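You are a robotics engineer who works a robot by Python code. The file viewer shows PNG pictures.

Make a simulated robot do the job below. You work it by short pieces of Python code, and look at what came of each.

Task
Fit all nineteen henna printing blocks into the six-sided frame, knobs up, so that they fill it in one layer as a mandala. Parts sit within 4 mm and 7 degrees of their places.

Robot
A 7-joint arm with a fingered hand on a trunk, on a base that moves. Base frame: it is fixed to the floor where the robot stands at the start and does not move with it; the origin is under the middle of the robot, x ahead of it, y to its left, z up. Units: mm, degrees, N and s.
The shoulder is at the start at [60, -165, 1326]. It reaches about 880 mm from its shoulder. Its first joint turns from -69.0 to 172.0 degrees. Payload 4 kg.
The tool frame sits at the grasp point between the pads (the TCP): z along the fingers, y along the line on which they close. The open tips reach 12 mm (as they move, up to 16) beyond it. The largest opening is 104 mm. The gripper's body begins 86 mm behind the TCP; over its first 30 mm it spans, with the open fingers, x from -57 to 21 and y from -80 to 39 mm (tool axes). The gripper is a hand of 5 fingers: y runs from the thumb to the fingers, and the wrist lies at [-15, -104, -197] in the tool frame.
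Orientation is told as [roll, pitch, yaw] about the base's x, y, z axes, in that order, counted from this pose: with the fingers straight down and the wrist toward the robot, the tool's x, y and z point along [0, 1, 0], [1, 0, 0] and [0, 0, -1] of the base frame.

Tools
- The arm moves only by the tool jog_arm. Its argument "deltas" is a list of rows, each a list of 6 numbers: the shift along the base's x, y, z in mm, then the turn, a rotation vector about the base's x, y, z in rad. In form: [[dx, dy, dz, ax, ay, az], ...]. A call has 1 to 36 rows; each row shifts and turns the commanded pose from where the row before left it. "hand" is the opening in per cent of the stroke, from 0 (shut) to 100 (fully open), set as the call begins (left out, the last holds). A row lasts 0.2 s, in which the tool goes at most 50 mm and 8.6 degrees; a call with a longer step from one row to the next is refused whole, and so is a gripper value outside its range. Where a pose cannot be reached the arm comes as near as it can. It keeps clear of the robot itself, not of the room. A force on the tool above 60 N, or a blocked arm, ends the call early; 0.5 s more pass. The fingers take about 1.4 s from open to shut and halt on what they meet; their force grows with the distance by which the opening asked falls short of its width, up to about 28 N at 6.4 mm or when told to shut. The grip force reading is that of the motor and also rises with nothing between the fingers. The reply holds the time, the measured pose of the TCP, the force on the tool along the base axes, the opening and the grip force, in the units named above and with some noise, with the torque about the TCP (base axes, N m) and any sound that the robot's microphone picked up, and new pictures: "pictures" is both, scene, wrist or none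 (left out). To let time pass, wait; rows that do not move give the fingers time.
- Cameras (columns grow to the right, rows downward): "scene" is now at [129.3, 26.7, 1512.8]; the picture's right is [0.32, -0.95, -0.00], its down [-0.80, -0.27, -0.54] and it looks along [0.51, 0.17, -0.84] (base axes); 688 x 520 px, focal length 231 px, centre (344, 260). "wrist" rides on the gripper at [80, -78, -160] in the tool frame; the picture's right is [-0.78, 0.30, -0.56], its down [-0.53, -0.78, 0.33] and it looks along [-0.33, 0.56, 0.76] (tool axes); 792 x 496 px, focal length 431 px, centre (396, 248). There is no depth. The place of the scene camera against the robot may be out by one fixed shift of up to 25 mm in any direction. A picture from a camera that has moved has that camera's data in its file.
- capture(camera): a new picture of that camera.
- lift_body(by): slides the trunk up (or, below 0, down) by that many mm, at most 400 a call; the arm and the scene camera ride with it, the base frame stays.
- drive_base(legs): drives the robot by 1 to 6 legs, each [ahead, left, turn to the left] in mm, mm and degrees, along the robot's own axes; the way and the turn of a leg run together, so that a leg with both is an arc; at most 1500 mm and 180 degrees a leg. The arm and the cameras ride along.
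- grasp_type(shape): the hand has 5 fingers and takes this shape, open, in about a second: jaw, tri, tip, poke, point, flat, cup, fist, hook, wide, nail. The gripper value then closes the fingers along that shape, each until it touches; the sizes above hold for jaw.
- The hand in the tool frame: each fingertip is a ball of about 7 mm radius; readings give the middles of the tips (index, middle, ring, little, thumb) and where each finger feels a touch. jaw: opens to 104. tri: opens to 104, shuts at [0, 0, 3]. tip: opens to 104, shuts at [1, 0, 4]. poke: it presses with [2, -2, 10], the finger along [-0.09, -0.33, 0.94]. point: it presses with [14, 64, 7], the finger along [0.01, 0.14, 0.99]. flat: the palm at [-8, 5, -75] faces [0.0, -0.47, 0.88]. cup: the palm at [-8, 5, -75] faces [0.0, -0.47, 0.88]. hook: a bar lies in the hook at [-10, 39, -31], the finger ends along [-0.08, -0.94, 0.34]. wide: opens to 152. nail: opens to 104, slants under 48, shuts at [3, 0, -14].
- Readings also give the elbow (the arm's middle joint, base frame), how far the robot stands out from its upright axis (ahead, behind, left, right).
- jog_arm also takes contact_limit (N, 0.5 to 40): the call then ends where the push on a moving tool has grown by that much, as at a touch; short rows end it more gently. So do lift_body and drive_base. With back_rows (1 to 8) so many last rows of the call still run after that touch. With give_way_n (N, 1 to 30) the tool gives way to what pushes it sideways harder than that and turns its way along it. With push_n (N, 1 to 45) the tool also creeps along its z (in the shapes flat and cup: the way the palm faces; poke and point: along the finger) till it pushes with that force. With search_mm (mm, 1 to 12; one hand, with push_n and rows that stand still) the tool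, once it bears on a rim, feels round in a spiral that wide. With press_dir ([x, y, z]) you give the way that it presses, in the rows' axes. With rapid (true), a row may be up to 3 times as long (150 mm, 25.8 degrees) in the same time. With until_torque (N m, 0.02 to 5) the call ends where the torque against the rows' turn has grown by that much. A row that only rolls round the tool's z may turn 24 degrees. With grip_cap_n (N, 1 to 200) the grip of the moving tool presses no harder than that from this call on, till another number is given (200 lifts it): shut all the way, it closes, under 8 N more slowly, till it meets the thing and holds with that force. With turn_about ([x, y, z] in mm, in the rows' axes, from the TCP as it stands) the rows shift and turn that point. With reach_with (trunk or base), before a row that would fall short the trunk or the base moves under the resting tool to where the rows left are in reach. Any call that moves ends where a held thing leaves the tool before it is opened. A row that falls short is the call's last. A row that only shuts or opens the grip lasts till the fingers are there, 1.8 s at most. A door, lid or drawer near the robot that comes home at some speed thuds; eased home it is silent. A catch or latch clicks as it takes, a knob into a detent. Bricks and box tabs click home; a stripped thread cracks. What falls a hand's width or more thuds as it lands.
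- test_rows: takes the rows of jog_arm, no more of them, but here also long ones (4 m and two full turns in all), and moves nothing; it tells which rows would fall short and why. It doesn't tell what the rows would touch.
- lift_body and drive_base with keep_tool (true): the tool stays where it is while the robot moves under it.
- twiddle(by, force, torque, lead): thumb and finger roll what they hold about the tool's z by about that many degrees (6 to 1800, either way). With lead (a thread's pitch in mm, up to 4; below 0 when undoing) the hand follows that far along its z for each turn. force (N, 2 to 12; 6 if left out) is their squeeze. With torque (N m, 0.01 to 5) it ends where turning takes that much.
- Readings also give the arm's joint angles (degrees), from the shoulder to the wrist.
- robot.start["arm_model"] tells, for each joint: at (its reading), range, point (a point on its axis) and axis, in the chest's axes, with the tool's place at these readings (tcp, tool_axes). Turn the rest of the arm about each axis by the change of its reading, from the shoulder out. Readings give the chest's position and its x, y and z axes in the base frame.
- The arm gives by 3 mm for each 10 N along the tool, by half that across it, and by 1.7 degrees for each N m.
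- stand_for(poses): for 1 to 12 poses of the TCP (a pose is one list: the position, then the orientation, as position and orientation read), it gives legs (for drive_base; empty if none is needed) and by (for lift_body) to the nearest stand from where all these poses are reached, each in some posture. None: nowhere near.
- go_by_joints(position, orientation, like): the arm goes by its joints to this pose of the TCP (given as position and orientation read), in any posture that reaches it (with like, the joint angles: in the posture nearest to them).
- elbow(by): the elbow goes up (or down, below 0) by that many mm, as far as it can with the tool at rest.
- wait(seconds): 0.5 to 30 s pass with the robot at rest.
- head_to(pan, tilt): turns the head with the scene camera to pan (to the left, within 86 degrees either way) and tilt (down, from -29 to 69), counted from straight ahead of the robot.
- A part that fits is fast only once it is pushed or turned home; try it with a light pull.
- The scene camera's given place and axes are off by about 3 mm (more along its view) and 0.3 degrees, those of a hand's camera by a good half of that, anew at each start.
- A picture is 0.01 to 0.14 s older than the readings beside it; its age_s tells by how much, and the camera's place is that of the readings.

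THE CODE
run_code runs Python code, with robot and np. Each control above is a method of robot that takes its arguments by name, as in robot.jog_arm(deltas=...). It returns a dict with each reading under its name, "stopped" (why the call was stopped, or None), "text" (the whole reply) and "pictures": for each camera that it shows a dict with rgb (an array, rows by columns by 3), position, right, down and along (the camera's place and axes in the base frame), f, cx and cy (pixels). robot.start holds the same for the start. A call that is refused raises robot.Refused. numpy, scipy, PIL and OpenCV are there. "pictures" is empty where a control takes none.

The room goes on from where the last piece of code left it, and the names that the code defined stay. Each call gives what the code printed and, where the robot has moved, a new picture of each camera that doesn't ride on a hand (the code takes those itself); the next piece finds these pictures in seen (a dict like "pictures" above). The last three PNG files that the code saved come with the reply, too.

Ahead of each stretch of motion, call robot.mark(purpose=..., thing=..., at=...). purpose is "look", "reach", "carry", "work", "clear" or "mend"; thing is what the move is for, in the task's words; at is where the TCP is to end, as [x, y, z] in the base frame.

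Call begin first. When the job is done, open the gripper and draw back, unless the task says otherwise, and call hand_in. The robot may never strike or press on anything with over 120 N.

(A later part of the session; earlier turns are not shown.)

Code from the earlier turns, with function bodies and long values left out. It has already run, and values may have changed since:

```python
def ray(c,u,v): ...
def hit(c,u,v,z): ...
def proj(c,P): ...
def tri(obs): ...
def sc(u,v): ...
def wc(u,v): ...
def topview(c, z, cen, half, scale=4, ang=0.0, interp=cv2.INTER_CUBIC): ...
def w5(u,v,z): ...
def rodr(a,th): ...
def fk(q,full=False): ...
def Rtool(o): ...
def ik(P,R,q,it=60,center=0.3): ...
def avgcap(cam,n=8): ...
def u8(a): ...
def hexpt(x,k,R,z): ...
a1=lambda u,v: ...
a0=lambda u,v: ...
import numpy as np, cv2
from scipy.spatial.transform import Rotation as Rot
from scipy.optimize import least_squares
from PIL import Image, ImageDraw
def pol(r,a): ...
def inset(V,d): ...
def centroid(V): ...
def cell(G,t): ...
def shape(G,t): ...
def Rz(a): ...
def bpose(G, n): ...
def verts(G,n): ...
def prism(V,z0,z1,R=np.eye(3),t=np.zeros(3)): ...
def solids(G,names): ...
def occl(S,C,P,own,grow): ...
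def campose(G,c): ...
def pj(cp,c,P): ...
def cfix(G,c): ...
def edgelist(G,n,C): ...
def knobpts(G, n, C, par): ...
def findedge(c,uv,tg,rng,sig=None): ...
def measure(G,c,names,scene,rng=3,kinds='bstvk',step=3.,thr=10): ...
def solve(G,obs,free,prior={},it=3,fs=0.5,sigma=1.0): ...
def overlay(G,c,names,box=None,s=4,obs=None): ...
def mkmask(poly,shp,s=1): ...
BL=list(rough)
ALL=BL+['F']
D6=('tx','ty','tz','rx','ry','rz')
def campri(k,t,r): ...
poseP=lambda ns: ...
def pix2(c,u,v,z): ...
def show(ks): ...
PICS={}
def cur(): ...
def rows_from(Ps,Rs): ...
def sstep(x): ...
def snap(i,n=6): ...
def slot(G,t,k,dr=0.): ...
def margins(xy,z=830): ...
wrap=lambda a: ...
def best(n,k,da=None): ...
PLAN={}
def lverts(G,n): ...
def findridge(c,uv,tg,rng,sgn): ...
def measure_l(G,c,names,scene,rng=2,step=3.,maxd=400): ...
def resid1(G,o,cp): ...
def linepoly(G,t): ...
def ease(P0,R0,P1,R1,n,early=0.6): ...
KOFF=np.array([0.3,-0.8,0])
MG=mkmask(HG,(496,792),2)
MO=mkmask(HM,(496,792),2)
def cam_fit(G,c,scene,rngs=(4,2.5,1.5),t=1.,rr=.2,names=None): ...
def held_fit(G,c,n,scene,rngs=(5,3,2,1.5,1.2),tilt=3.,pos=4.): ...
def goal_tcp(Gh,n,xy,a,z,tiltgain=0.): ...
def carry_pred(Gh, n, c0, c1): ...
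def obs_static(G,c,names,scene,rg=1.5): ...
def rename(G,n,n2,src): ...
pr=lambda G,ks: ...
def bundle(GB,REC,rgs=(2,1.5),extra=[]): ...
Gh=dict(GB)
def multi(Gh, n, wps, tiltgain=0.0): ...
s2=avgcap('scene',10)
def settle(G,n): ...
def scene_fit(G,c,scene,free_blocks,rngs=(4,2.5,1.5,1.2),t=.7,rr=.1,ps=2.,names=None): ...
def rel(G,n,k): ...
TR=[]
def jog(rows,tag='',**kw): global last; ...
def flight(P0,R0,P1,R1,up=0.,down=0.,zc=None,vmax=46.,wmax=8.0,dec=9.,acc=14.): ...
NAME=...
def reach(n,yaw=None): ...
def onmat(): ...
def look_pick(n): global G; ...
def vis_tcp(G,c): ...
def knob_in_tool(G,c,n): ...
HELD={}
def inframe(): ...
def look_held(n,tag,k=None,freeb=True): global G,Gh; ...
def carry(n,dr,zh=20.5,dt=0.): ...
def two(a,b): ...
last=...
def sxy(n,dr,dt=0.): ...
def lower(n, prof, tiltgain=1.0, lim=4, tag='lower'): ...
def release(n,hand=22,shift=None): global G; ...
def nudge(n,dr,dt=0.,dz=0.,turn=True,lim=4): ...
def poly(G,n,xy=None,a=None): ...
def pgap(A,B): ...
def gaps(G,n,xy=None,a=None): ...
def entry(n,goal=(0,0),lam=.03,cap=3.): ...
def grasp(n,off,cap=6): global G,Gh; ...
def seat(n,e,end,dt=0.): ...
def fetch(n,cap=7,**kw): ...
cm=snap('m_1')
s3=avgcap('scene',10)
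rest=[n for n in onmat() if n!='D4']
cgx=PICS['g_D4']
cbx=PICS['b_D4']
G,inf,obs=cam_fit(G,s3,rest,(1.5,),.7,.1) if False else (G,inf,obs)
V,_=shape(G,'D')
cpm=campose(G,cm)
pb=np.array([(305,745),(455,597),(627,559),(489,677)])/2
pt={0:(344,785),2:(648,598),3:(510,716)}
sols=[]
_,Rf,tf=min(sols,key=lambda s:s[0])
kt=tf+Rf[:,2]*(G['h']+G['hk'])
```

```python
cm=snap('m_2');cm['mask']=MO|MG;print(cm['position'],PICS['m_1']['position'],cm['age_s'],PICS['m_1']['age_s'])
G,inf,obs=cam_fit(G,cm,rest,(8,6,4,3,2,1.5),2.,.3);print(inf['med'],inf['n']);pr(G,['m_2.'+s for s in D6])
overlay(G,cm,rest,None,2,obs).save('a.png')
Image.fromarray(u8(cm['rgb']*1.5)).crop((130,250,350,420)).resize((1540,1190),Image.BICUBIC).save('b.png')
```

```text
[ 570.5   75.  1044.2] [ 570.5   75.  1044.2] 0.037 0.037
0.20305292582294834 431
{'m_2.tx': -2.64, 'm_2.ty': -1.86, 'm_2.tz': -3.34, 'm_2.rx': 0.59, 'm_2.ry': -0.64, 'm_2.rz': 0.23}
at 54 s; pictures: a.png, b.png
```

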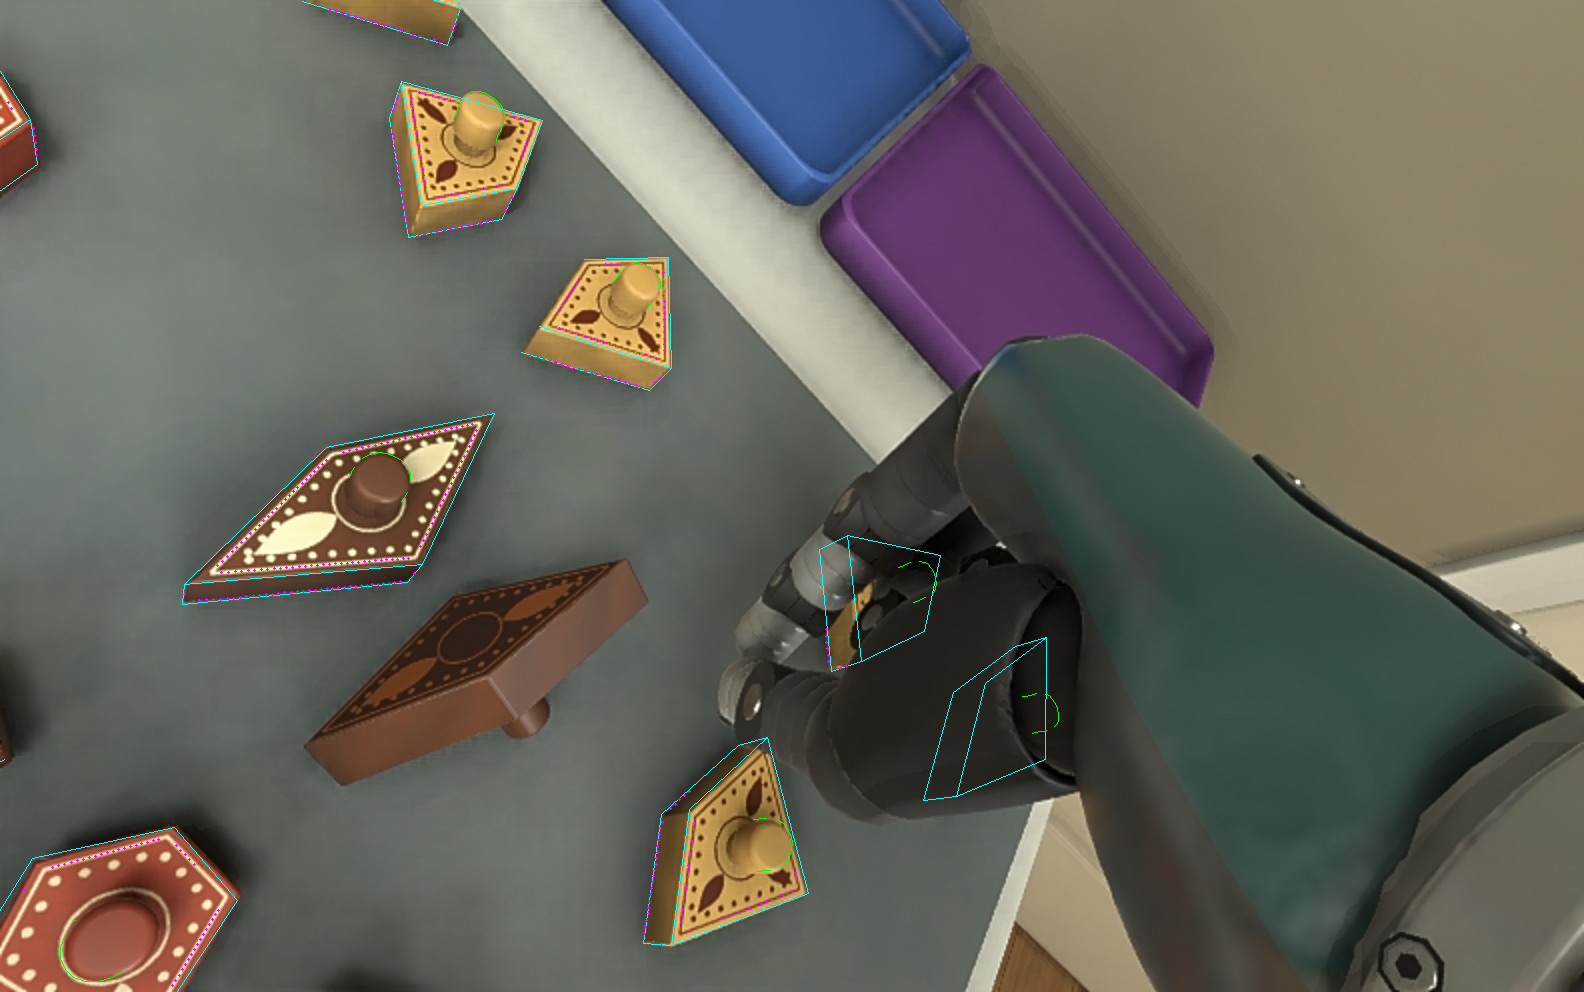

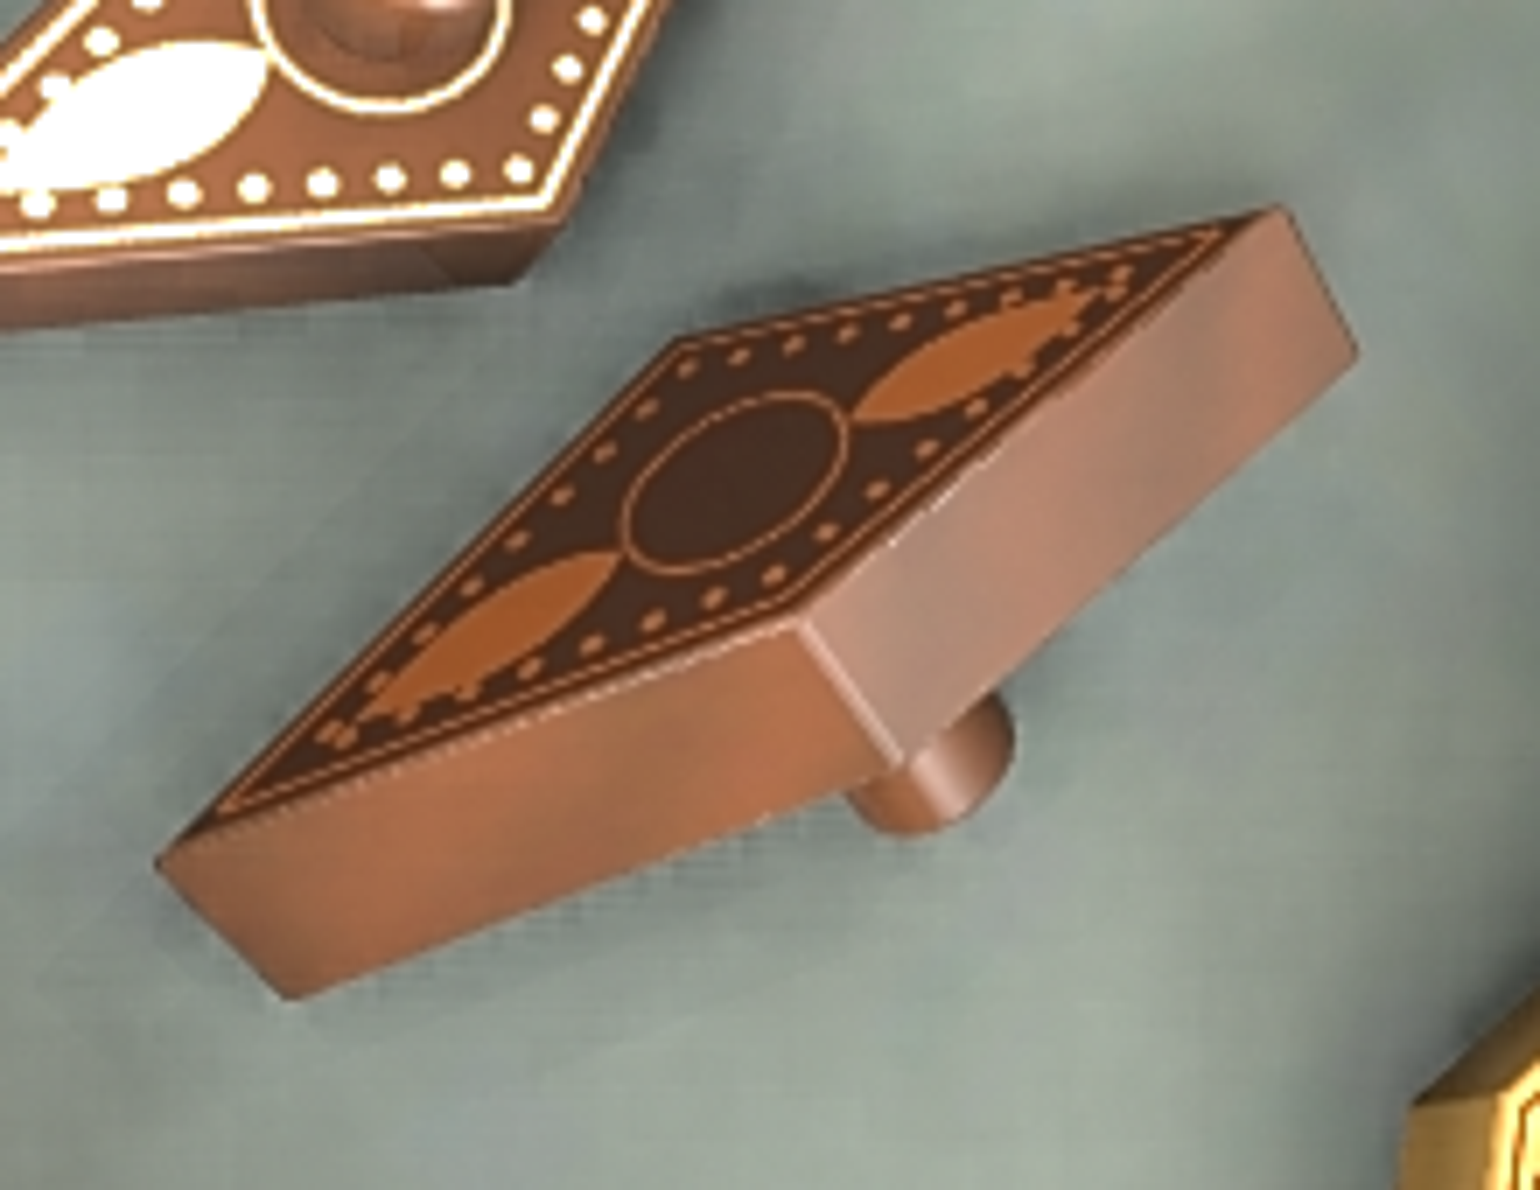

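```python
for k in D6: G['m_2.'+k]=0.
G2,inf,obs=scene_fit(G,cm,rest,rest,(8,6,4,3,2,1.5,1.2),1.,.15,ps=2.);print(inf['med'],inf['n']);pr(G2,['m_2.'+s for s in D6])
for n in rest: print(n,np.array([G2[k]-G[k] for k in poseP([n])]))
s3['mask']=mkmask([(428,222),(470,215),(600,240),(600,300),(470,258),(428,256)],(520,688))
res_={}
for nm,s_,Gs in (('s3',s3,G),('s2',s2,G)):
    G3=dict(Gs);m_=s_.get('mask')
    for rg in (1.5,1.5,1.5):
        obs=measure(G3,s_,rest,rest,rg,'bs',1.);pri={**campri(nm,1.,.1),**{k:(G[k],1.5) for k in poseP(rest)}};G3,inf=solve(G3,obs,list(pri),pri,fs=.4,sigma=.4)
    res_[nm]=G3
for n in rest: print(n,np.array([res_['s3'][k]-res_['s2'][k] for k in poseP([n])]))
```

```text
0.07573239891927717 451
{'m_2.tx': -0.43, 'm_2.ty': 0.64, 'm_2.tz': 0.96, 'm_2.rx': -0.01, 'm_2.ry': 0.06, 'm_2.rz': 0.04}
H0 [0. 0. 0.]
P1 [ 0.2  -0.02  0.15]
P2 [0. 0. 0.]
P3 [0. 0. 0.]
P4 [ 0.26 -0.11  2.59]
P5 [0. 0. 0.]
P6 [0. 0. 0.]
Y1 [ 0.29 -0.22  0.5 ]
Y2 [ 0.23 -0.09 -0.05]
Y3 [ 0.36 -0.11  0.08]
Y4 [-0.19 -0.87  0.26]
Y5 [ 0.43 -1.71  0.  ]
Y6 [0. 0. 0.]
D2 [ 0.15  0.58 -0.3 ]
D6 [0. 0. 0.]
H0 [0. 0. 0.]
P1 [0.14 0.18 0.02]
P2 [-0.57 -1.4   0.04]
P3 [-0.04  0.04 -0.2 ]
P4 [ 0.03 -0.12  0.01]
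P5 [0.25 0.31 0.11]
P6 [ 0.09  0.28 -0.03]
Y1 [ 0.55 -0.04 -0.23]
Y2 [-0.39  0.23  0.14]
Y3 [-0.07  0.13 -0.04]
Y4 [0.87 0.11 0.1 ]
Y5 [-0.21 -0.93 -0.14]
Y6 [ 0.24  0.21 -0.22]
D2 [-0.88  1.02  0.81]
D6 [-0.29 -0.25  0.26]
at 54 s; pictures: none, as the robot has not moved
```

```python
G=G2;cpm=campose(G,cm)
f7=lambda u,v:np.array([130+u/7,250+v/7])
perm=[3,0,1,2]
pb=np.array([f7(155,864),f7(677,337),f7(1281,204),f7(797,618)]);pt={0:f7(291,1002),2:f7(1360,352),3:f7(900,764)}
def flip_pts(x):
    R=Rot.from_rotvec(x[3:]).as_matrix()
    return R,np.c_[V,np.zeros(4)]@R.T+x[:3],np.c_[V,np.full(4,G['h'])]@R.T+x[:3]
def res(x,w=1.):
    R,B,T=flip_pts(x);kt=x[:3]+R[:,2]*(G['h']+G['hk']-.5)
    return np.r_[(pj(cpm,cm,B[perm])-pb).ravel(),np.concatenate([pj(cpm,cm,T[perm][i])-u for i,u in pt.items()]),w*(T[0,2]-G['zm']),w*(T[3,2]-G['zm']),w*(kt[2]-(G['rk']-.3)*np.sqrt(1-R[2,2]**2)-G['zm'])]
for w in (0,1.):
    s=least_squares(res,np.r_[tf,Rot.from_matrix(Rf).as_rotvec()],args=(w,));R,B,T=flip_pts(s.x)
    print(s.fun,'\n',s.x[:3],R[:,2],np.degrees(np.arccos(R[2,2])),'\n',T,'\n',B)
Rf,tf=R,s.x[:3]
ed=T[0]-T[3];print('ground edge',np.degrees(np.arctan2(ed[1],ed[0])),'knob az',np.degrees(np.arctan2(R[1,2],R[0,2])))
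print('knob mid',tf+Rf[:,2]*(G['h']+9))
```

```text
[-0.17 -0.33 -0.5  -0.24  0.03 -0.32 -0.26 -0.18  0.47  0.08 -0.14  0.56  0.54  0.47 -0.   -0.   -0.  ] 
 [647.02  92.7  813.79] [ 0.3  -0.76 -0.57] 124.8906832381566 
 [[658.33  93.28 788.29]
 [692.01  79.06 824.92]
 [647.39  68.02 816.27]
 [610.23  74.2  788.55]] 
 [[653.08 106.66 798.32]
 [686.75  92.44 834.95]
 [642.13  81.41 826.29]
 [604.97  87.58 798.58]]
[-0.58 -0.17 -0.46 -0.45  0.4  -0.64 -0.29 -0.17  0.23  0.32  0.33  0.37  0.64  0.58 -0.48 -0.33  0.06] 
 [646.65  92.66 814.98] [ 0.3  -0.76 -0.57] 124.79771723816637 
 [[658.02  93.22 789.51]
 [691.6   79.02 826.24]
 [647.    67.99 817.48]
 [609.91  74.16 789.66]] 
 [[652.75 106.62 799.51]
 [686.33  92.41 836.24]
 [641.73  81.38 827.48]
 [604.64  87.55 799.66]]
ground edge 21.61722301721816 knob az -68.49914803037875
knob mid [654.64  72.39 799.84]
at 54 s; pictures: none, as the robot has not moved
```

```python
ALL.remove('D4');BL.remove('D4');ZG=820.
def reach(n,yaw=None,up=25,purpose='reach'):
    yaw=PLAN[n][1] if yaw is None else yaw
    R1=Rtool([0,0,yaw]);P1=np.array([G[n+'.x'],G[n+'.y'],ZG])-R1@KOFF
    robot.mark(purpose=purpose,thing=NAME[n[0]],at=[float(x) for x in P1])
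    rows,Ps=flight(*cur(),P1,R1,up,28,zc=875,dec=7)
    tr=robot.test_rows(deltas=rows)['text']
    if 'every row is in reach' not in tr: print(tr);raise RuntimeError('reach')
    r=jog(rows,'reach '+n,hand=22)
    if r['stopped']: raise RuntimeError(r['stopped'])
    return look_pick(n)
def grasp(n,off,cap=9):
    global G,Gh
    P,R=cur();d=off-KOFF;d[2]=off[2]-2.2 if off[2]>3.2 else 0
    if abs(d[0])>1.4 or abs(d[1])>2.2 or d[2]>0: jog([list(map(float,R@d))+[0,0,0]],'trim')
    jog([[0]*6],'close',hand=0,grip_cap_n=cap)
    print('  tips',last['fingertips'][0],last['fingertips'][4],[t for t in last.get('touch',[]) if t])
    c=snap('g_'+n);c['mask']=MG
    try: G,inf,_=cam_fit(G,c,ALL,(3,2,1.5),.7,.1,names=[m for m in ALL if m!=n])
    except ValueError: G=G|{c['id']+'.'+s:G['b_'+n+'.'+s] for s in D6}
    Gh=dict(G);Gh['on_'+n]=None;Gh[n+'.z']=G['zm'];Gh[n+'.rx']=Gh[n+'.ry']=0.
    y=R[:,1];Gh[n+'.x']-=1.*y[0];Gh[n+'.y']-=1.*y[1]
    Gh,inf,obs=held_fit(Gh,c,n,ALL,(5,4,3,2,1.5,1.2),tilt=1.5)
    sh=R.T@np.array([Gh[n+'.x']-G[n+'.x'],Gh[n+'.y']-G[n+'.y'],Gh[n+'.z']-G['zm']])
    print('  shift in tool',sh,'turn',round(Gh[n+'.a']-G[n+'.a'],2),'tilt',round(Gh[n+'.rx'],2),round(Gh[n+'.ry'],2),'fit',round(inf['med'],3),round(inf['inl'],2),inf['n'],'knob',knob_in_tool(Gh,c,n))
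    HELD['c']=c;return c,obs
def carry(n,dr,zh=20.5,dt=0.):
    k=PLAN[n][0];xy,a=slot(G,n[0],k,dr);xy=xy+pol(dt,a+90)
    P1,R1=goal_tcp(Gh,n,xy,a,G['zf']+zh)
    robot.mark(purpose='carry',thing=NAME[n[0]],at=[float(P1[0]),float(P1[1]),float(P1[2]-zh)])
    rows,Ps=flight(*cur(),P1,R1,35,25,zc=890,dec=5,acc=7,vmax=38,wmax=7.5)
    tr=robot.test_rows(deltas=rows)['text']
    if 'every row is in reach' not in tr: print(tr);raise RuntimeError('reach')
    r=jog(rows,'carry '+n)
    if r['stopped']: raise RuntimeError(r['stopped'])
    print('  tips',last['fingertips'][0],last['fingertips'][4],[t for t in last.get('touch',[]) if t])
    out=look_held(n,'h');print('  knob',knob_in_tool(Gh,out[0],n));return out
c,off,obs=reach('D6',up=0)
c1,o1=grasp('D6',off)
two(overlay(G,c,['D6'],(290,250,470,430),4),overlay(Gh,c1,['D6'],(290,250,470,430),4)).save('a.png')
```

```text
reach D6 t56.2 pos [818.5 -22.8 819.9] ori [0.1, 0.0, 40.2] err [ 0.15  2.98 -0.1 ] [0.08 0.06 0.2 ] F [0.0, 1.1, -0.3] gap 23.3 grip 0.0 
 knob in tool [-1.28 -2.    1.72] fit 0.074 345 cam [-0.27  0.81 -0.41  0.01  0.    0.02]
 trim t56.7 pos [818.3 -26.7 819.8] ori [0.2, 0.0, 40.1] err [-0.15  1.06 -0.2 ] [0.15 0.13 0.1 ] F [0.6, 0.3, 0.1] gap 23.3 grip 0.0 
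 close t57.8 pos [818.4 -26.6 819.7] ori [0.2, 0.0, 40.1] err [-0.05  1.16 -0.3 ] [0.15 0.13 0.1 ] F [0.02, 0.4, 0.13] gap 12.2 grip 9.1 
  tips [1.6, 9.1, 4.2] [-0.8, -14.0, 1.9] [[1.6, 5.4, 3.7], [-0.3, -9.1, 3.2]]
  shift in tool [ 0.06 -1.42 -0.25] turn 1.36 tilt 0.57 -0.27 fit 0.049 0.99 141 knob [ 0.46 -2.02  1.9 ]
at 58 s; pictures: scene, a.png
```

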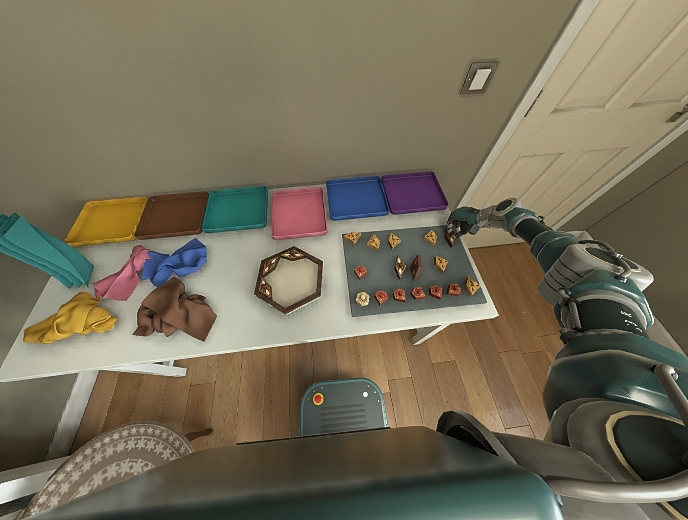

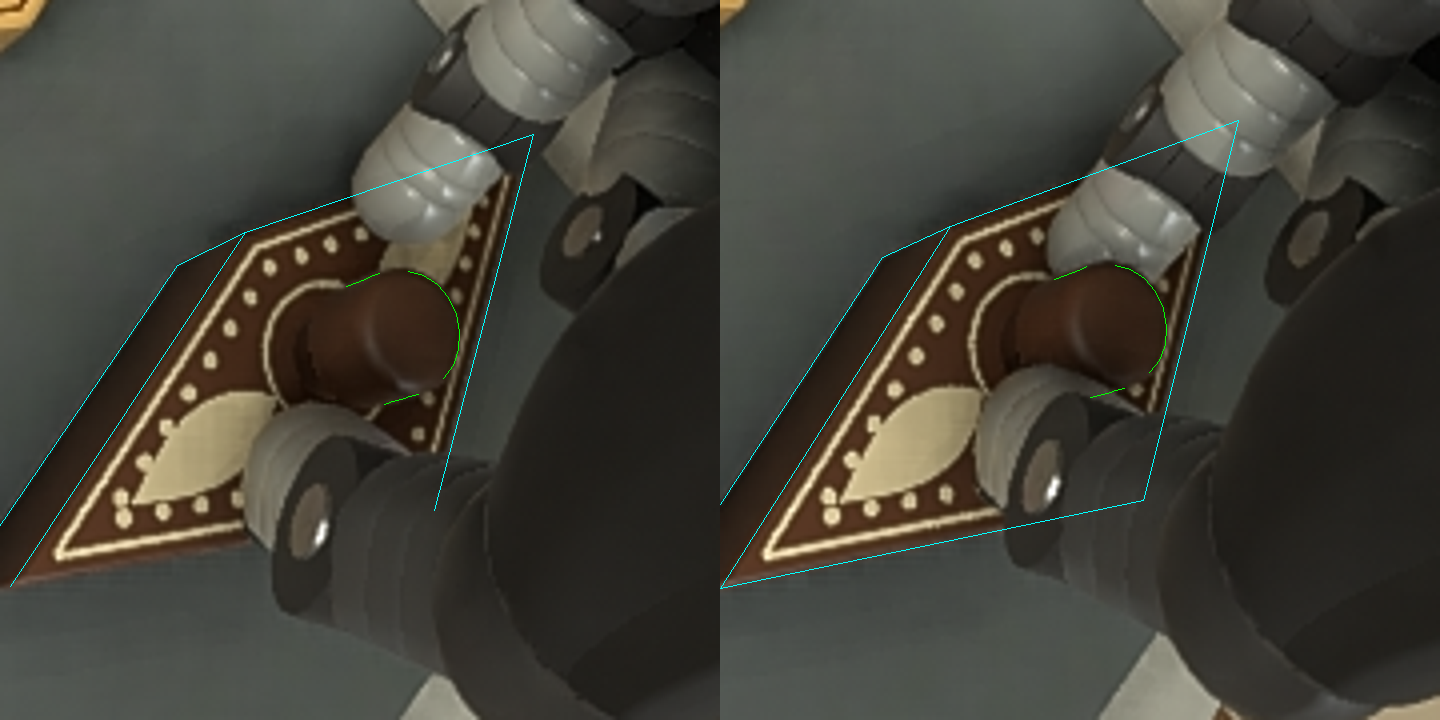

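```python
e=entry('D6',lam=.08)
c2,o2=carry('D6',e[0],dt=e[1]);print(gaps(Gh,'D6'))
overlay(Gh,c2,inframe()+['D6'],None,2,o2).save('a.png')
```

```text
entry [-3.25  0.  ] {'F': 2.89}
 carry D6 t63.7 pos [494.2 411.4 843.6] ori [0.1, -0.1, 8.7] err [-0.25 -1.16  0.22] [ 0.11 -0.08 -0.08] F [-0.5, -0.1, -0.2] gap 8.7 grip 9.2 
  tips [1.0, 10.6, 4.0] [-0.6, -13.2, 3.6] [[1.0, 6.0, 3.9], [-0.4, -8.5, 3.1]]
  in slot [-2.41  1.32 -0.76] z 20.65 tilt -0.49 0.55 slip [ 0.42 -0.07 -0.46 -0.59 -0.69  0.96] fit 0.08 947 0.04 1.0 135 vis-cmd [ 0.13 -0.39  0.27] [-0.07  0.17  0.03]
  knob [ 0.59 -1.11  2.36]
{'F': 0.96}
at 64 s; pictures: scene, a.png
```

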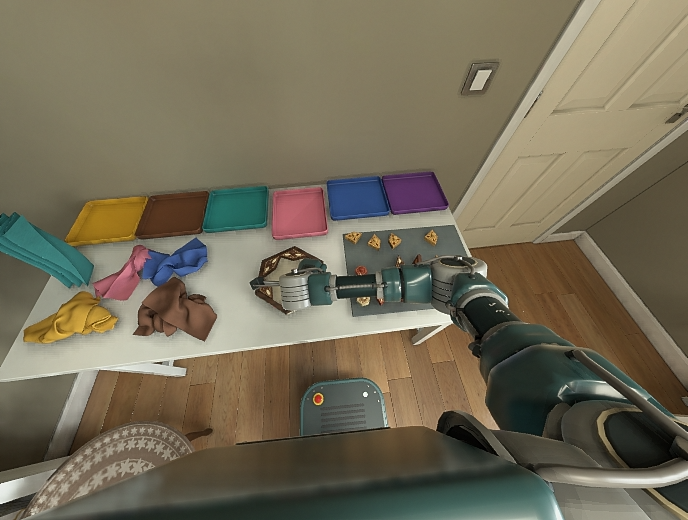

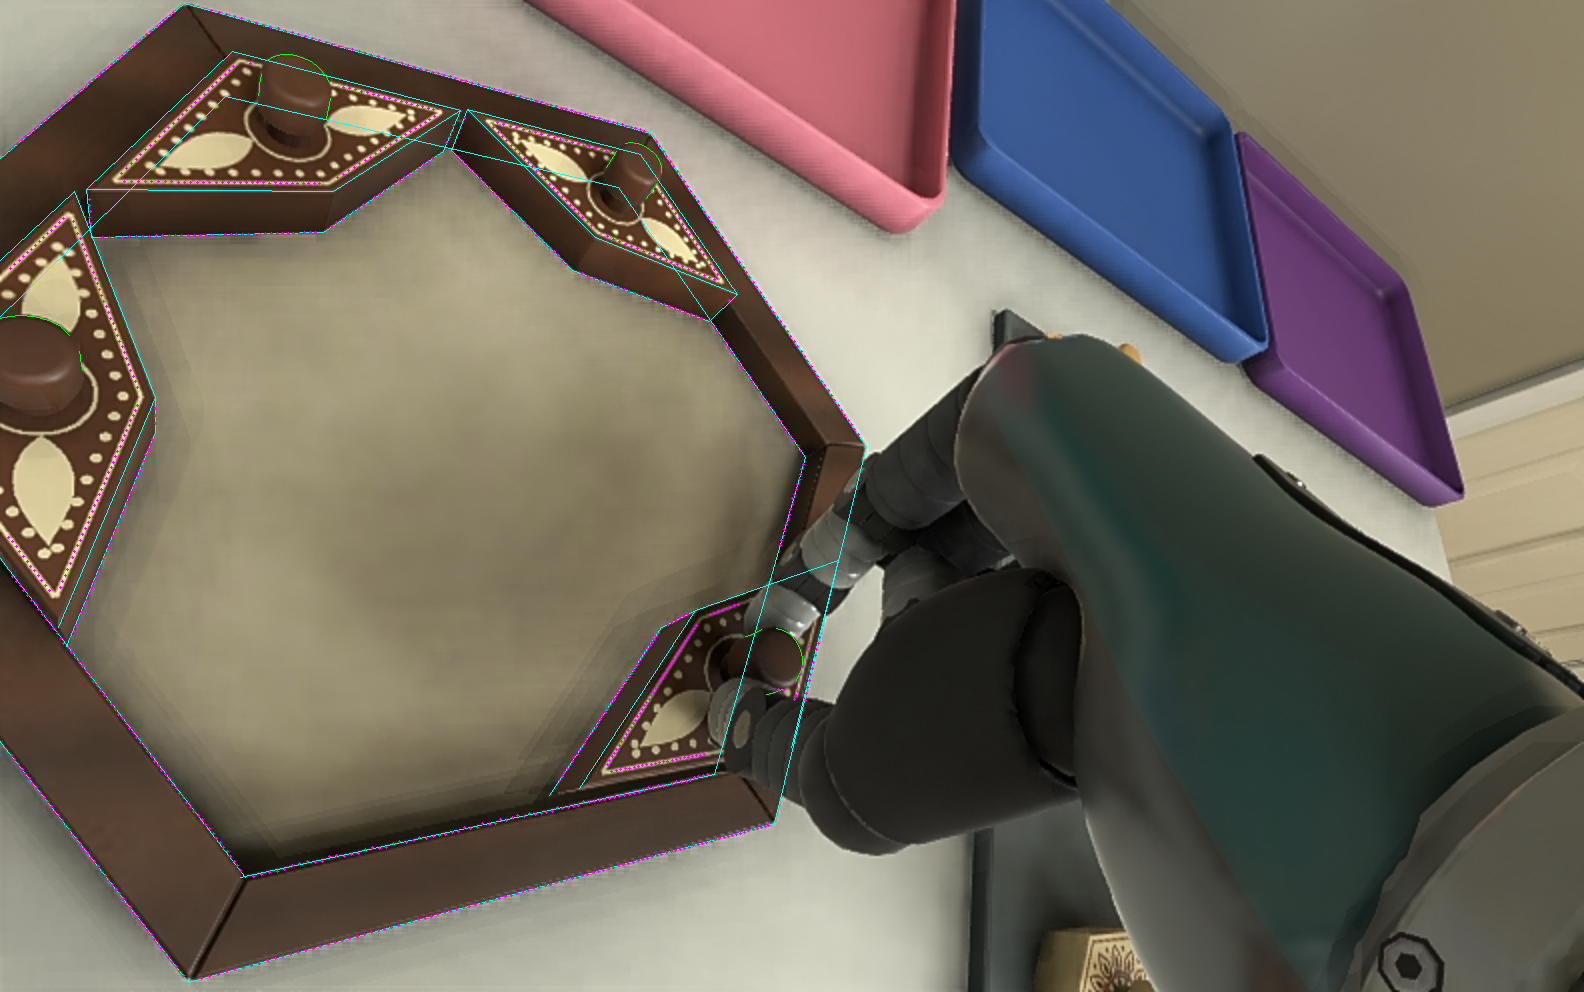

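```python
def put(n,e,end,dt=0.):
    r=seat(n,e,end,dt)
    c3,o3=look_held(n,'p');print('  gaps',gaps(Gh,n))
    overlay(Gh,c3,inframe()+[n],None,2,o3).save('a.png')
    x=rel(Gh,n,PLAN[n][0]);return x,Gh[n+'.z']-G['zf']
x,z=put('D6',e,0.8)
if z<1 and x[0]>-1 and abs(x[1])<1: c4,o4=release('D6');overlay(G,c4,inframe(),None,2,o4).save('a.png')
```

```text
lower D6 t65.6 pos [492.9 409.1 822.7] ori [0.2, -0.7, 9.5] err [ 0.91 -0.52  0.27] [-0.19 -0.11 -0.04] F [1.5, -0.1, -0.2] gap 8.7 grip 9.0 
  in slot [-0.34 -0.25 -0.15] z 0.37 tilt 0.73 -0.18 slip [ 0.17  0.52 -0.12 -0.09  0.98 -0.11] fit 0.1 854 0.06 0.99 115 vis-cmd [-0.    0.38  1.08] [-0.32  0.1  -0.04]
  gaps {'F': 0.21}
 open t67.1 pos [492.4 409.2 822.7] ori [0.2, -0.6, 9.5] err [ 0.41 -0.42  0.27] [-0.21 -0.02 -0.04] F [0.09, 0.21, 0.07] gap 22.1 grip 0.1 
  placed {'D1': [-0.27, -0.49, -0.05], 'D5': [-1.4, 0.03, 0.06], 'D3': [-0.35, 0.07, 0.0], 'D6': [-0.25, -0.3, -0.12]} fit 0.09 903
at 67 s; pictures: scene, a.png
```

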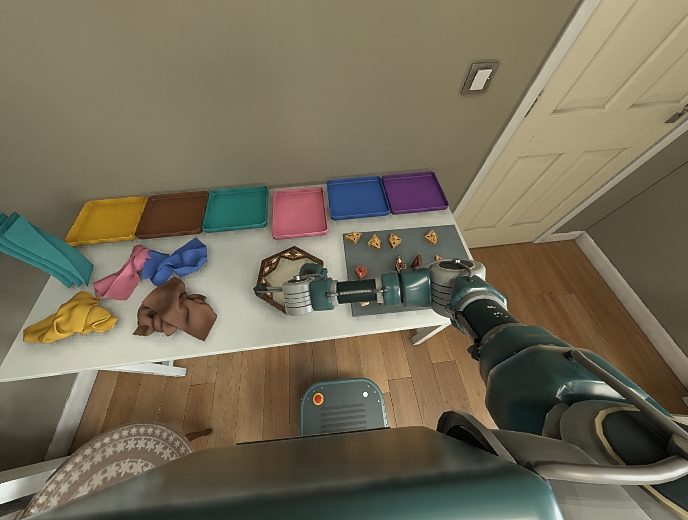

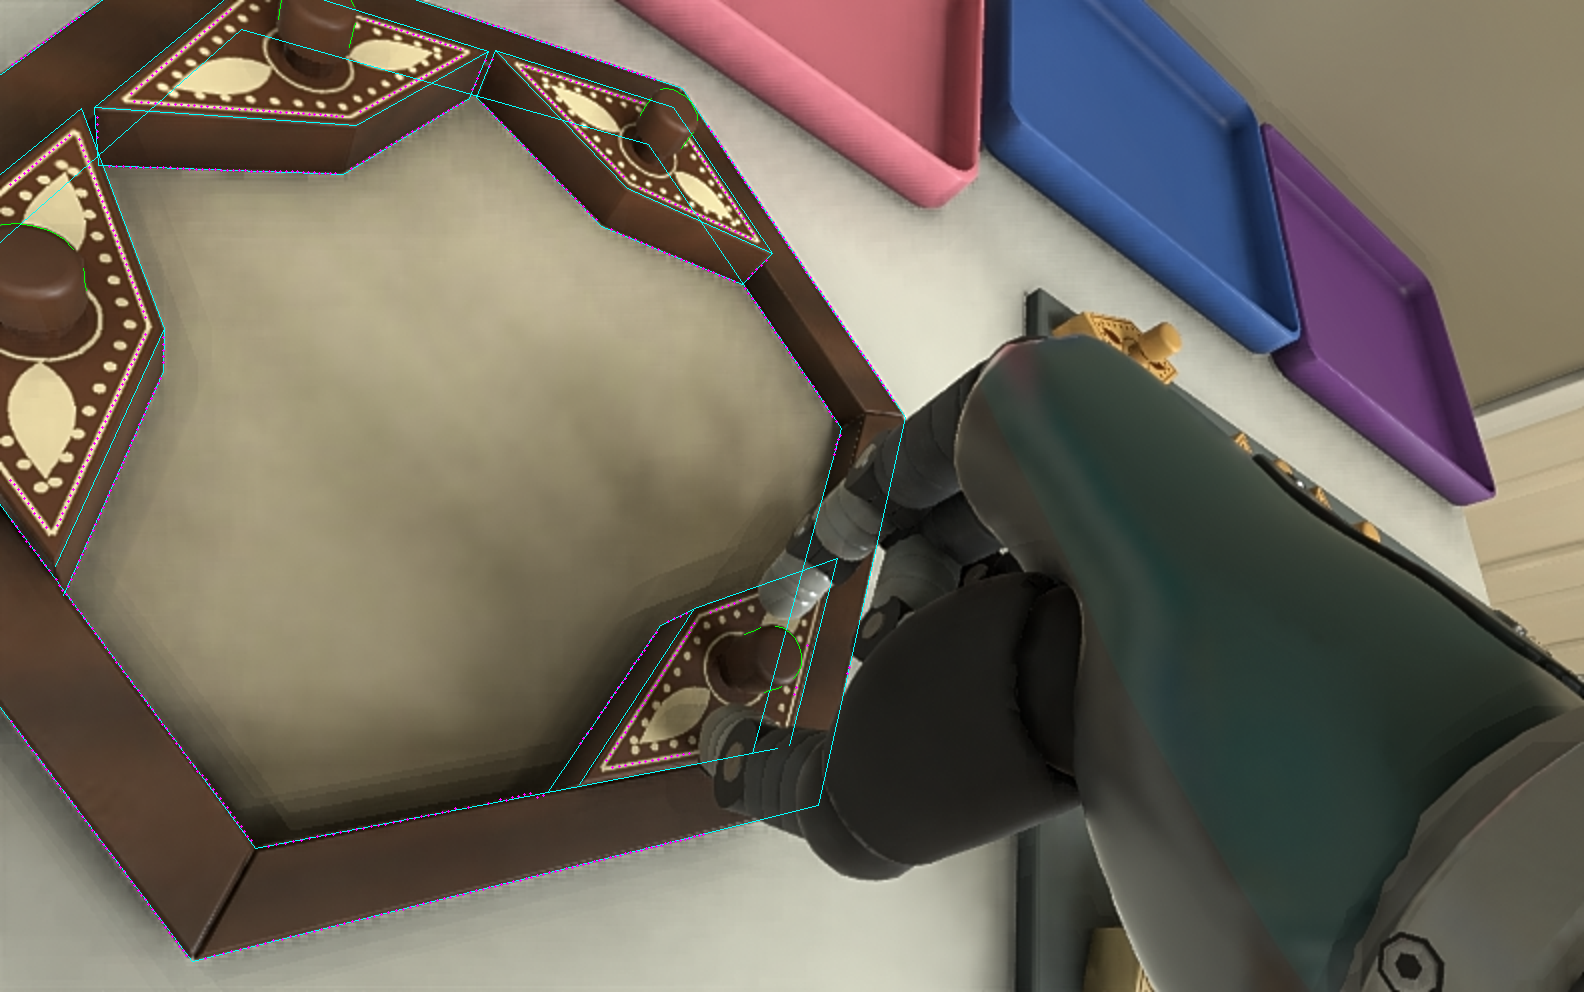

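```python
def fetch(n,cap=9,**kw):
    c,off,obs=reach(n)
    if abs(off[0])>4 or abs(off[1])>4: raise RuntimeError('knob off')
    grasp(n,off,cap)
    if last['finger_gap']<5 or last['gripper_force']<2: raise RuntimeError('grip')
    e=entry(n,**kw)
    c2,o2=carry(n,e[0],dt=e[1])
    print('  gaps',gaps(Gh,n))
    overlay(Gh,c2,inframe()+[n],None,2,o2).save('a.png')
    return e
e=fetch('D2',lam=.08)
```

```text
reach D2 t71.9 pos [642.2 139.5 820.6] ori [0.2, 0.1, 105.2] err [0.36 0.27 0.87] [-0.11 -0.04  0.16] F [-0.4, -1.0, 0.3] gap 22.5 grip 0.1 
 knob in tool [-0.61 -1.21  1.62] fit 0.125 690 cam [ 1.05  0.77 -0.25  0.02 -0.04 -0.11]
 close t73.0 pos [642.6 139.3 820.9] ori [0.3, 0.0, 105.1] err [0.76 0.07 1.17] [-0.04  0.09  0.06] F [0.03, 0.3, 0.54] gap 9.4 grip 9.3 
  tips [1.5, 9.0, 4.2] [-0.6, -14.7, 2.7] [[1.0, 4.8, 5.3], [-0.3, -10.1, 3.6]]
  shift in tool [-0.54 -1.78  0.12] turn 2.85 tilt -0.27 -0.6 fit 0.037 0.97 154 knob [-0.68 -2.5   2.04]
  entry [-2.75  0.  ] {'F': 2.45, 'D1': 2.67, 'D6': 2.34}
 carry D2 t77.4 pos [437.4 473.4 843.8] ori [0.1, 0.0, 14.1] err [-0.73  0.34  0.33] [-0.11 -0.01  0.02] F [0.7, -0.5, -0.7] gap 7.4 grip 9.5 
  tips [1.5, 9.0, 4.2] [0.6, -13.9, 3.7] [[0.0, 4.0, 3.8], [-1.3, -9.0, 3.5]]
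  in slot [-2.32  1.26  1.37] z 20.26 tilt -1.17 1.23 slip [ 0.02 -0.54 -0.11  1.37 -0.31  0.91] fit 0.06 571 0.04 1.0 140 vis-cmd [ 0.08  0.7  -0.43] [-0.28  0.16  0.05]
  knob [-1.17 -2.16  2.15]
  gaps {'F': 1.19, 'D1': 3.81, 'D6': 1.37}
at 77 s; pictures: scene, a.png
```

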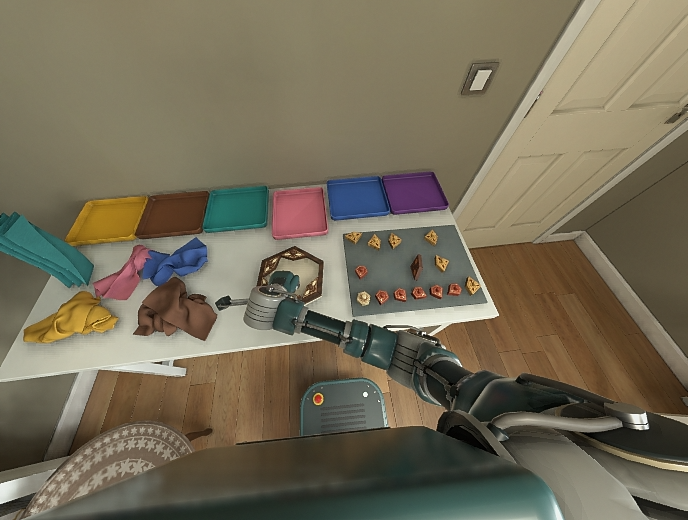

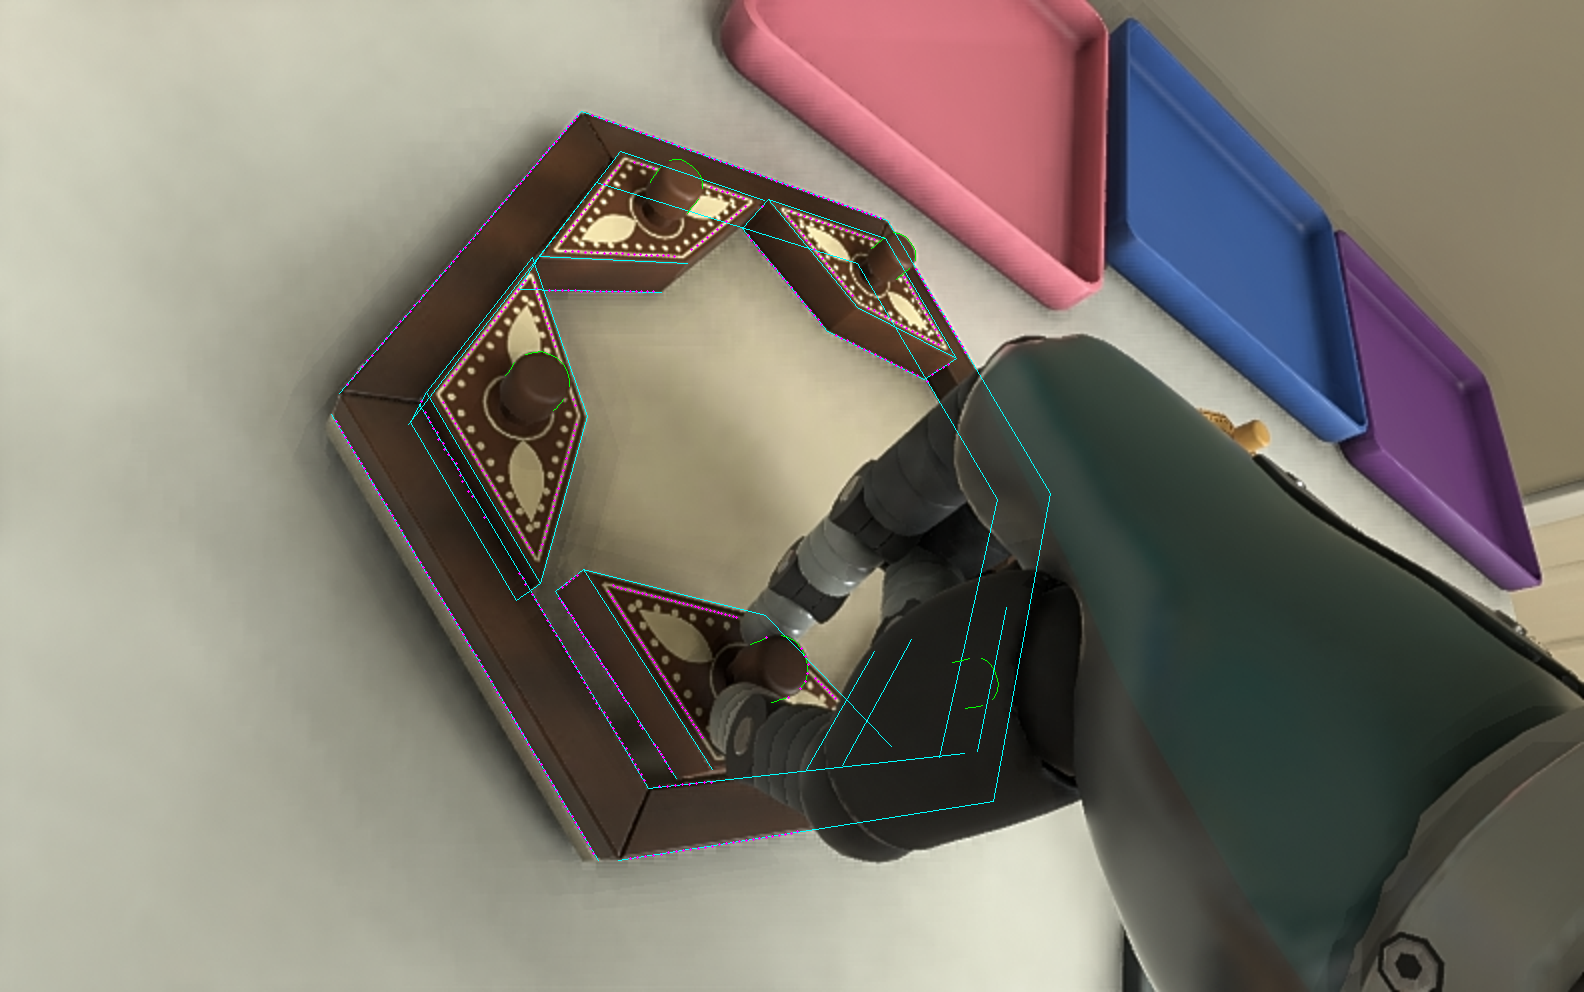

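```python
x,z=put('D2',e,0.8)
if z<1 and x[0]>-1 and abs(x[1])<1: c4,o4=release('D2');overlay(G,c4,inframe(),None,2,o4).save('a.png')
```

```text
lower D2 t79.4 pos [434.3 473.5 824.1] ori [1.2, -1.7, 12.6] err [0.12 0.57 1.13] [ 0.2  -0.16 -0.1 ] F [1.9, 1.1, 1.1] gap 7.1 grip 8.7 
  in slot [-0.29 -0.18 -0.26] z 0.95 tilt 0.09 -1.06 slip [ 0.85  0.14  0.29 -0.1  -0.22 -0.82] fit 0.05 535 0.02 0.99 92 vis-cmd [0.16 0.81 0.57] [ 0.03 -0.08 -0.11]
  gaps {'F': 0.19, 'D1': 2.82, 'D6': 2.58}
 open t80.9 pos [434.1 472.3 823.3] ori [1.1, -1.6, 12.6] err [-0.08 -0.63  0.33] [ 0.08 -0.08 -0.1 ] F [0.66, 0.33, 0.18] gap 25.7 grip 0.0 
  placed {'D1': [-0.22, -0.42, 0.01], 'D5': [-1.43, 0.17, 0.06], 'D3': [-0.51, 0.17, 0.07], 'D2': [-0.15, -0.15, -0.03]} fit 0.05 588
at 81 s; pictures: scene, a.png
```

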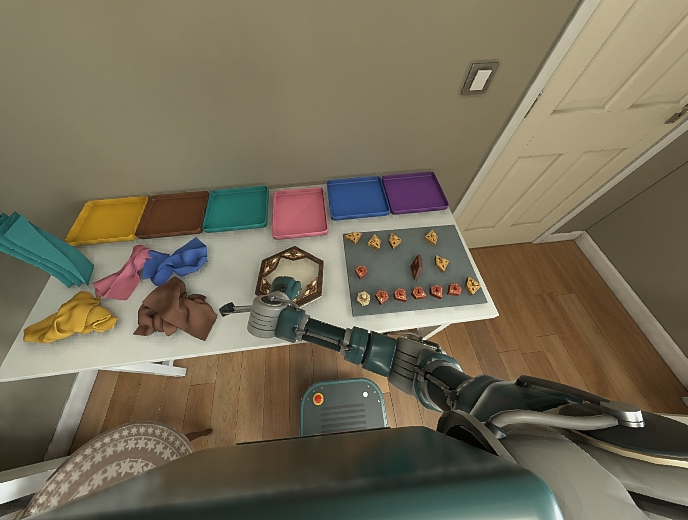

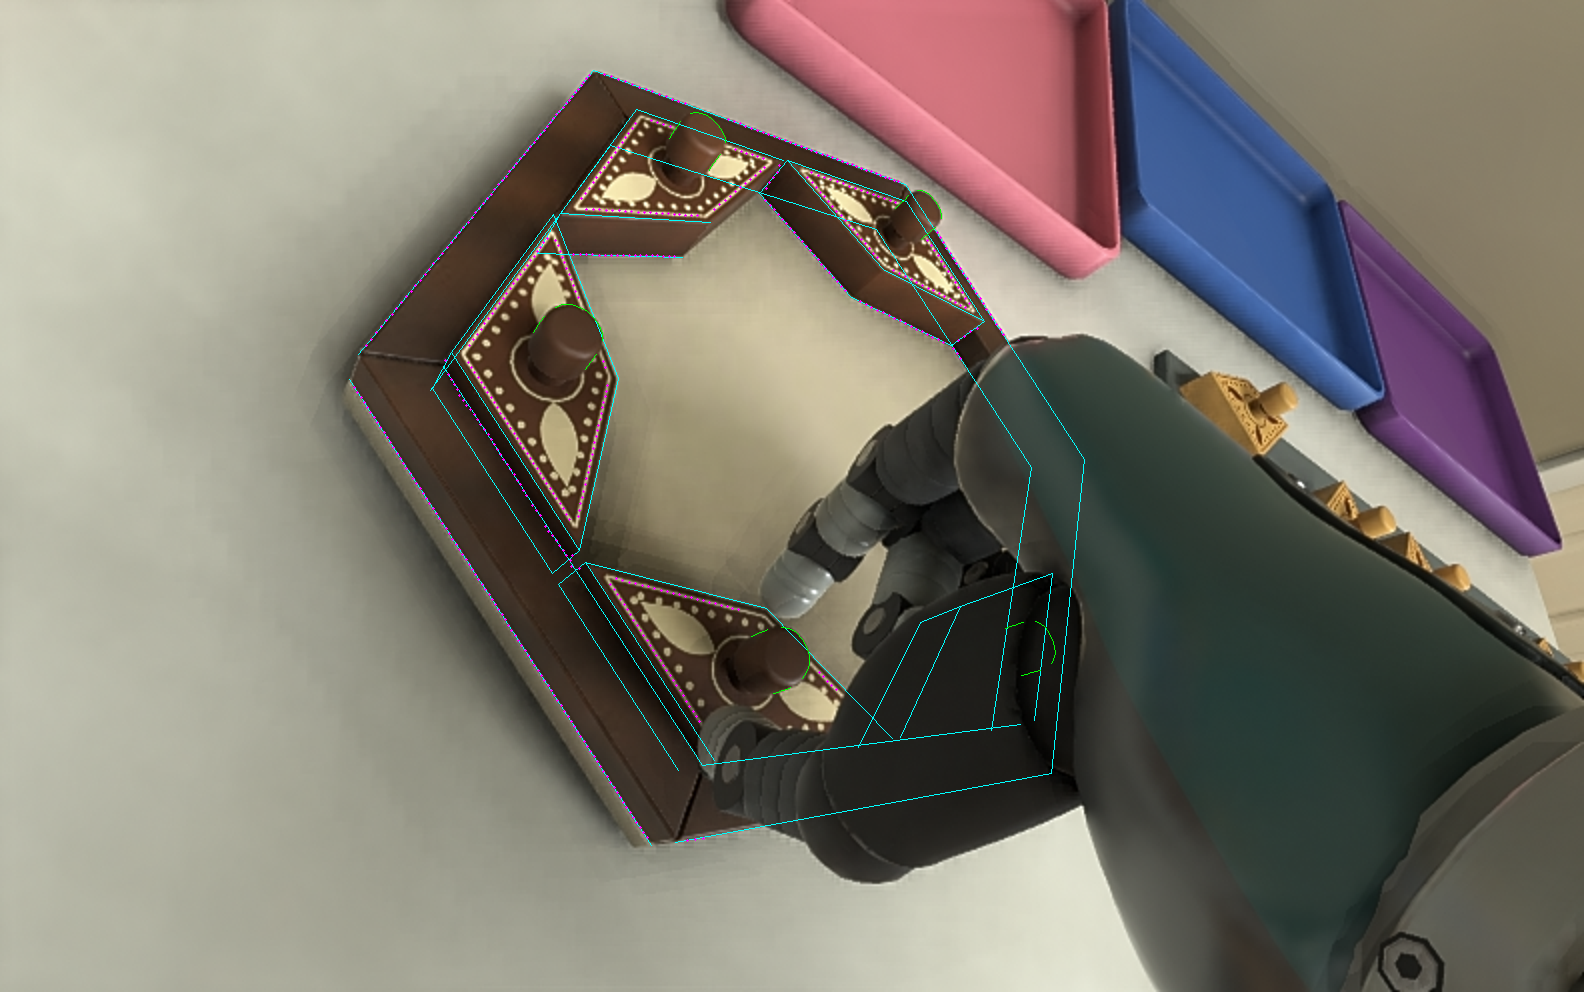

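```python
KOFF=np.array([0.5,-1.0,0])
def grasp(n,off,cap=9):
    global G,Gh
    P,R=cur();d=off-KOFF;d[2]=off[2]-2.2 if off[2]>3.2 else 0
    if abs(d[0])>1.1 or abs(d[1])>2.2 or d[2]>0: jog([list(map(float,R@d))+[0,0,0]],'trim')
    jog([[0]*6],'close',hand=0,grip_cap_n=cap)
    print('  tips',last['fingertips'][0],last['fingertips'][4],[t for t in last.get('touch',[]) if t])
    c=snap('g_'+n);c['mask']=MG
    try: G,inf,_=cam_fit(G,c,ALL,(3,2,1.5),.7,.1,names=[m for m in ALL if m!=n])
    except ValueError: G=G|{c['id']+'.'+s:G['b_'+n+'.'+s] for s in D6}
    Gh=dict(G);Gh['on_'+n]=None;Gh[n+'.z']=G['zm'];Gh[n+'.rx']=Gh[n+'.ry']=0.
    y=R[:,1];Gh[n+'.x']-=1.*y[0];Gh[n+'.y']-=1.*y[1]
    Gh,inf,obs=held_fit(Gh,c,n,ALL,(4,3,2,1.5,1.2),tilt=1.5)
    sh=R.T@np.array([Gh[n+'.x']-G[n+'.x'],Gh[n+'.y']-G[n+'.y'],Gh[n+'.z']-G['zm']])
    print('  shift in tool',sh,'turn',round(Gh[n+'.a']-G[n+'.a'],2),'tilt',round(Gh[n+'.rx'],2),round(Gh[n+'.ry'],2),'fit',round(inf['med'],3),round(inf['inl'],2),inf['n'],'knob',knob_in_tool(Gh,c,n))
    overlay(Gh,c,[n],(270,240,470,440),4,obs).save('g.png')
    HELD['c']=c;return c,obs
e=fetch('Y5',lam=.08)
```

```text
reach Y5 t85.0 pos [691.8   1.5 819.2] ori [-0.2, 0.0, -19.8] err [ 0.39  0.3  -0.47] [-0.17 -0.05  0.1 ] F [-0.2, -0.8, -0.3] gap 25.6 grip 0.0 
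 knob in tool [-0.17 -0.59  1.78] fit 0.073 240 cam [-0.61  0.13 -0.15 -0.09  0.01 -0.  ]
 close t86.1 pos [692.2   1.3 819.2] ori [-0.2, 0.0, -19.8] err [ 0.79  0.1  -0.47] [-0.17 -0.05  0.1 ] F [0.05, -0.31, 0.17] gap 15.4 grip 6.8 
  tips [1.1, 10.9, 3.4] [0.6, -14.3, 2.7] [[0.8, 5.8, 3.0], [0.7, -7.6, 3.5]]
  shift in tool [ 0.02  0.88 -0.2 ] turn 1.0 tilt 0.2 -0.04 fit 0.1 0.97 140 knob [-0.08 -0.21  1.52]
  entry [-3.5 -0.5] {'F': 3.86, 'D5': 2.69, 'D3': 2.7}
 carry Y5 t91.3 pos [558.8 533.1 843. ] ori [-0.1, 0.4, 84.7] err [-1.13 -0.52 -0.09] [-0.3  -0.02 -0.31] F [-0.4, -0.2, 0.0] gap 12.9 grip 8.9 
  tips [1.1, 10.9, 3.4] [-0.3, -12.1, 1.5] [[1.2, 5.7, 2.3], [0.4, -7.5, 3.3]]
  in slot [-6.28  0.4   0.44] z 19.57 tilt -1.74 0.2 slip [-0.07 -1.14 -1.38  0.8  -1.49 -0.23] fit 0.05 611 0.11 0.96 142 vis-cmd [-1.46 -0.3   0.03] [-0.25  0.02 -0.18]
  knob [ 0.06 -0.64  2.92]
  gaps {'F': 6.63, 'D5': 3.79, 'D3': 5.44}
at 91 s; pictures: scene, g.png, a.png
```

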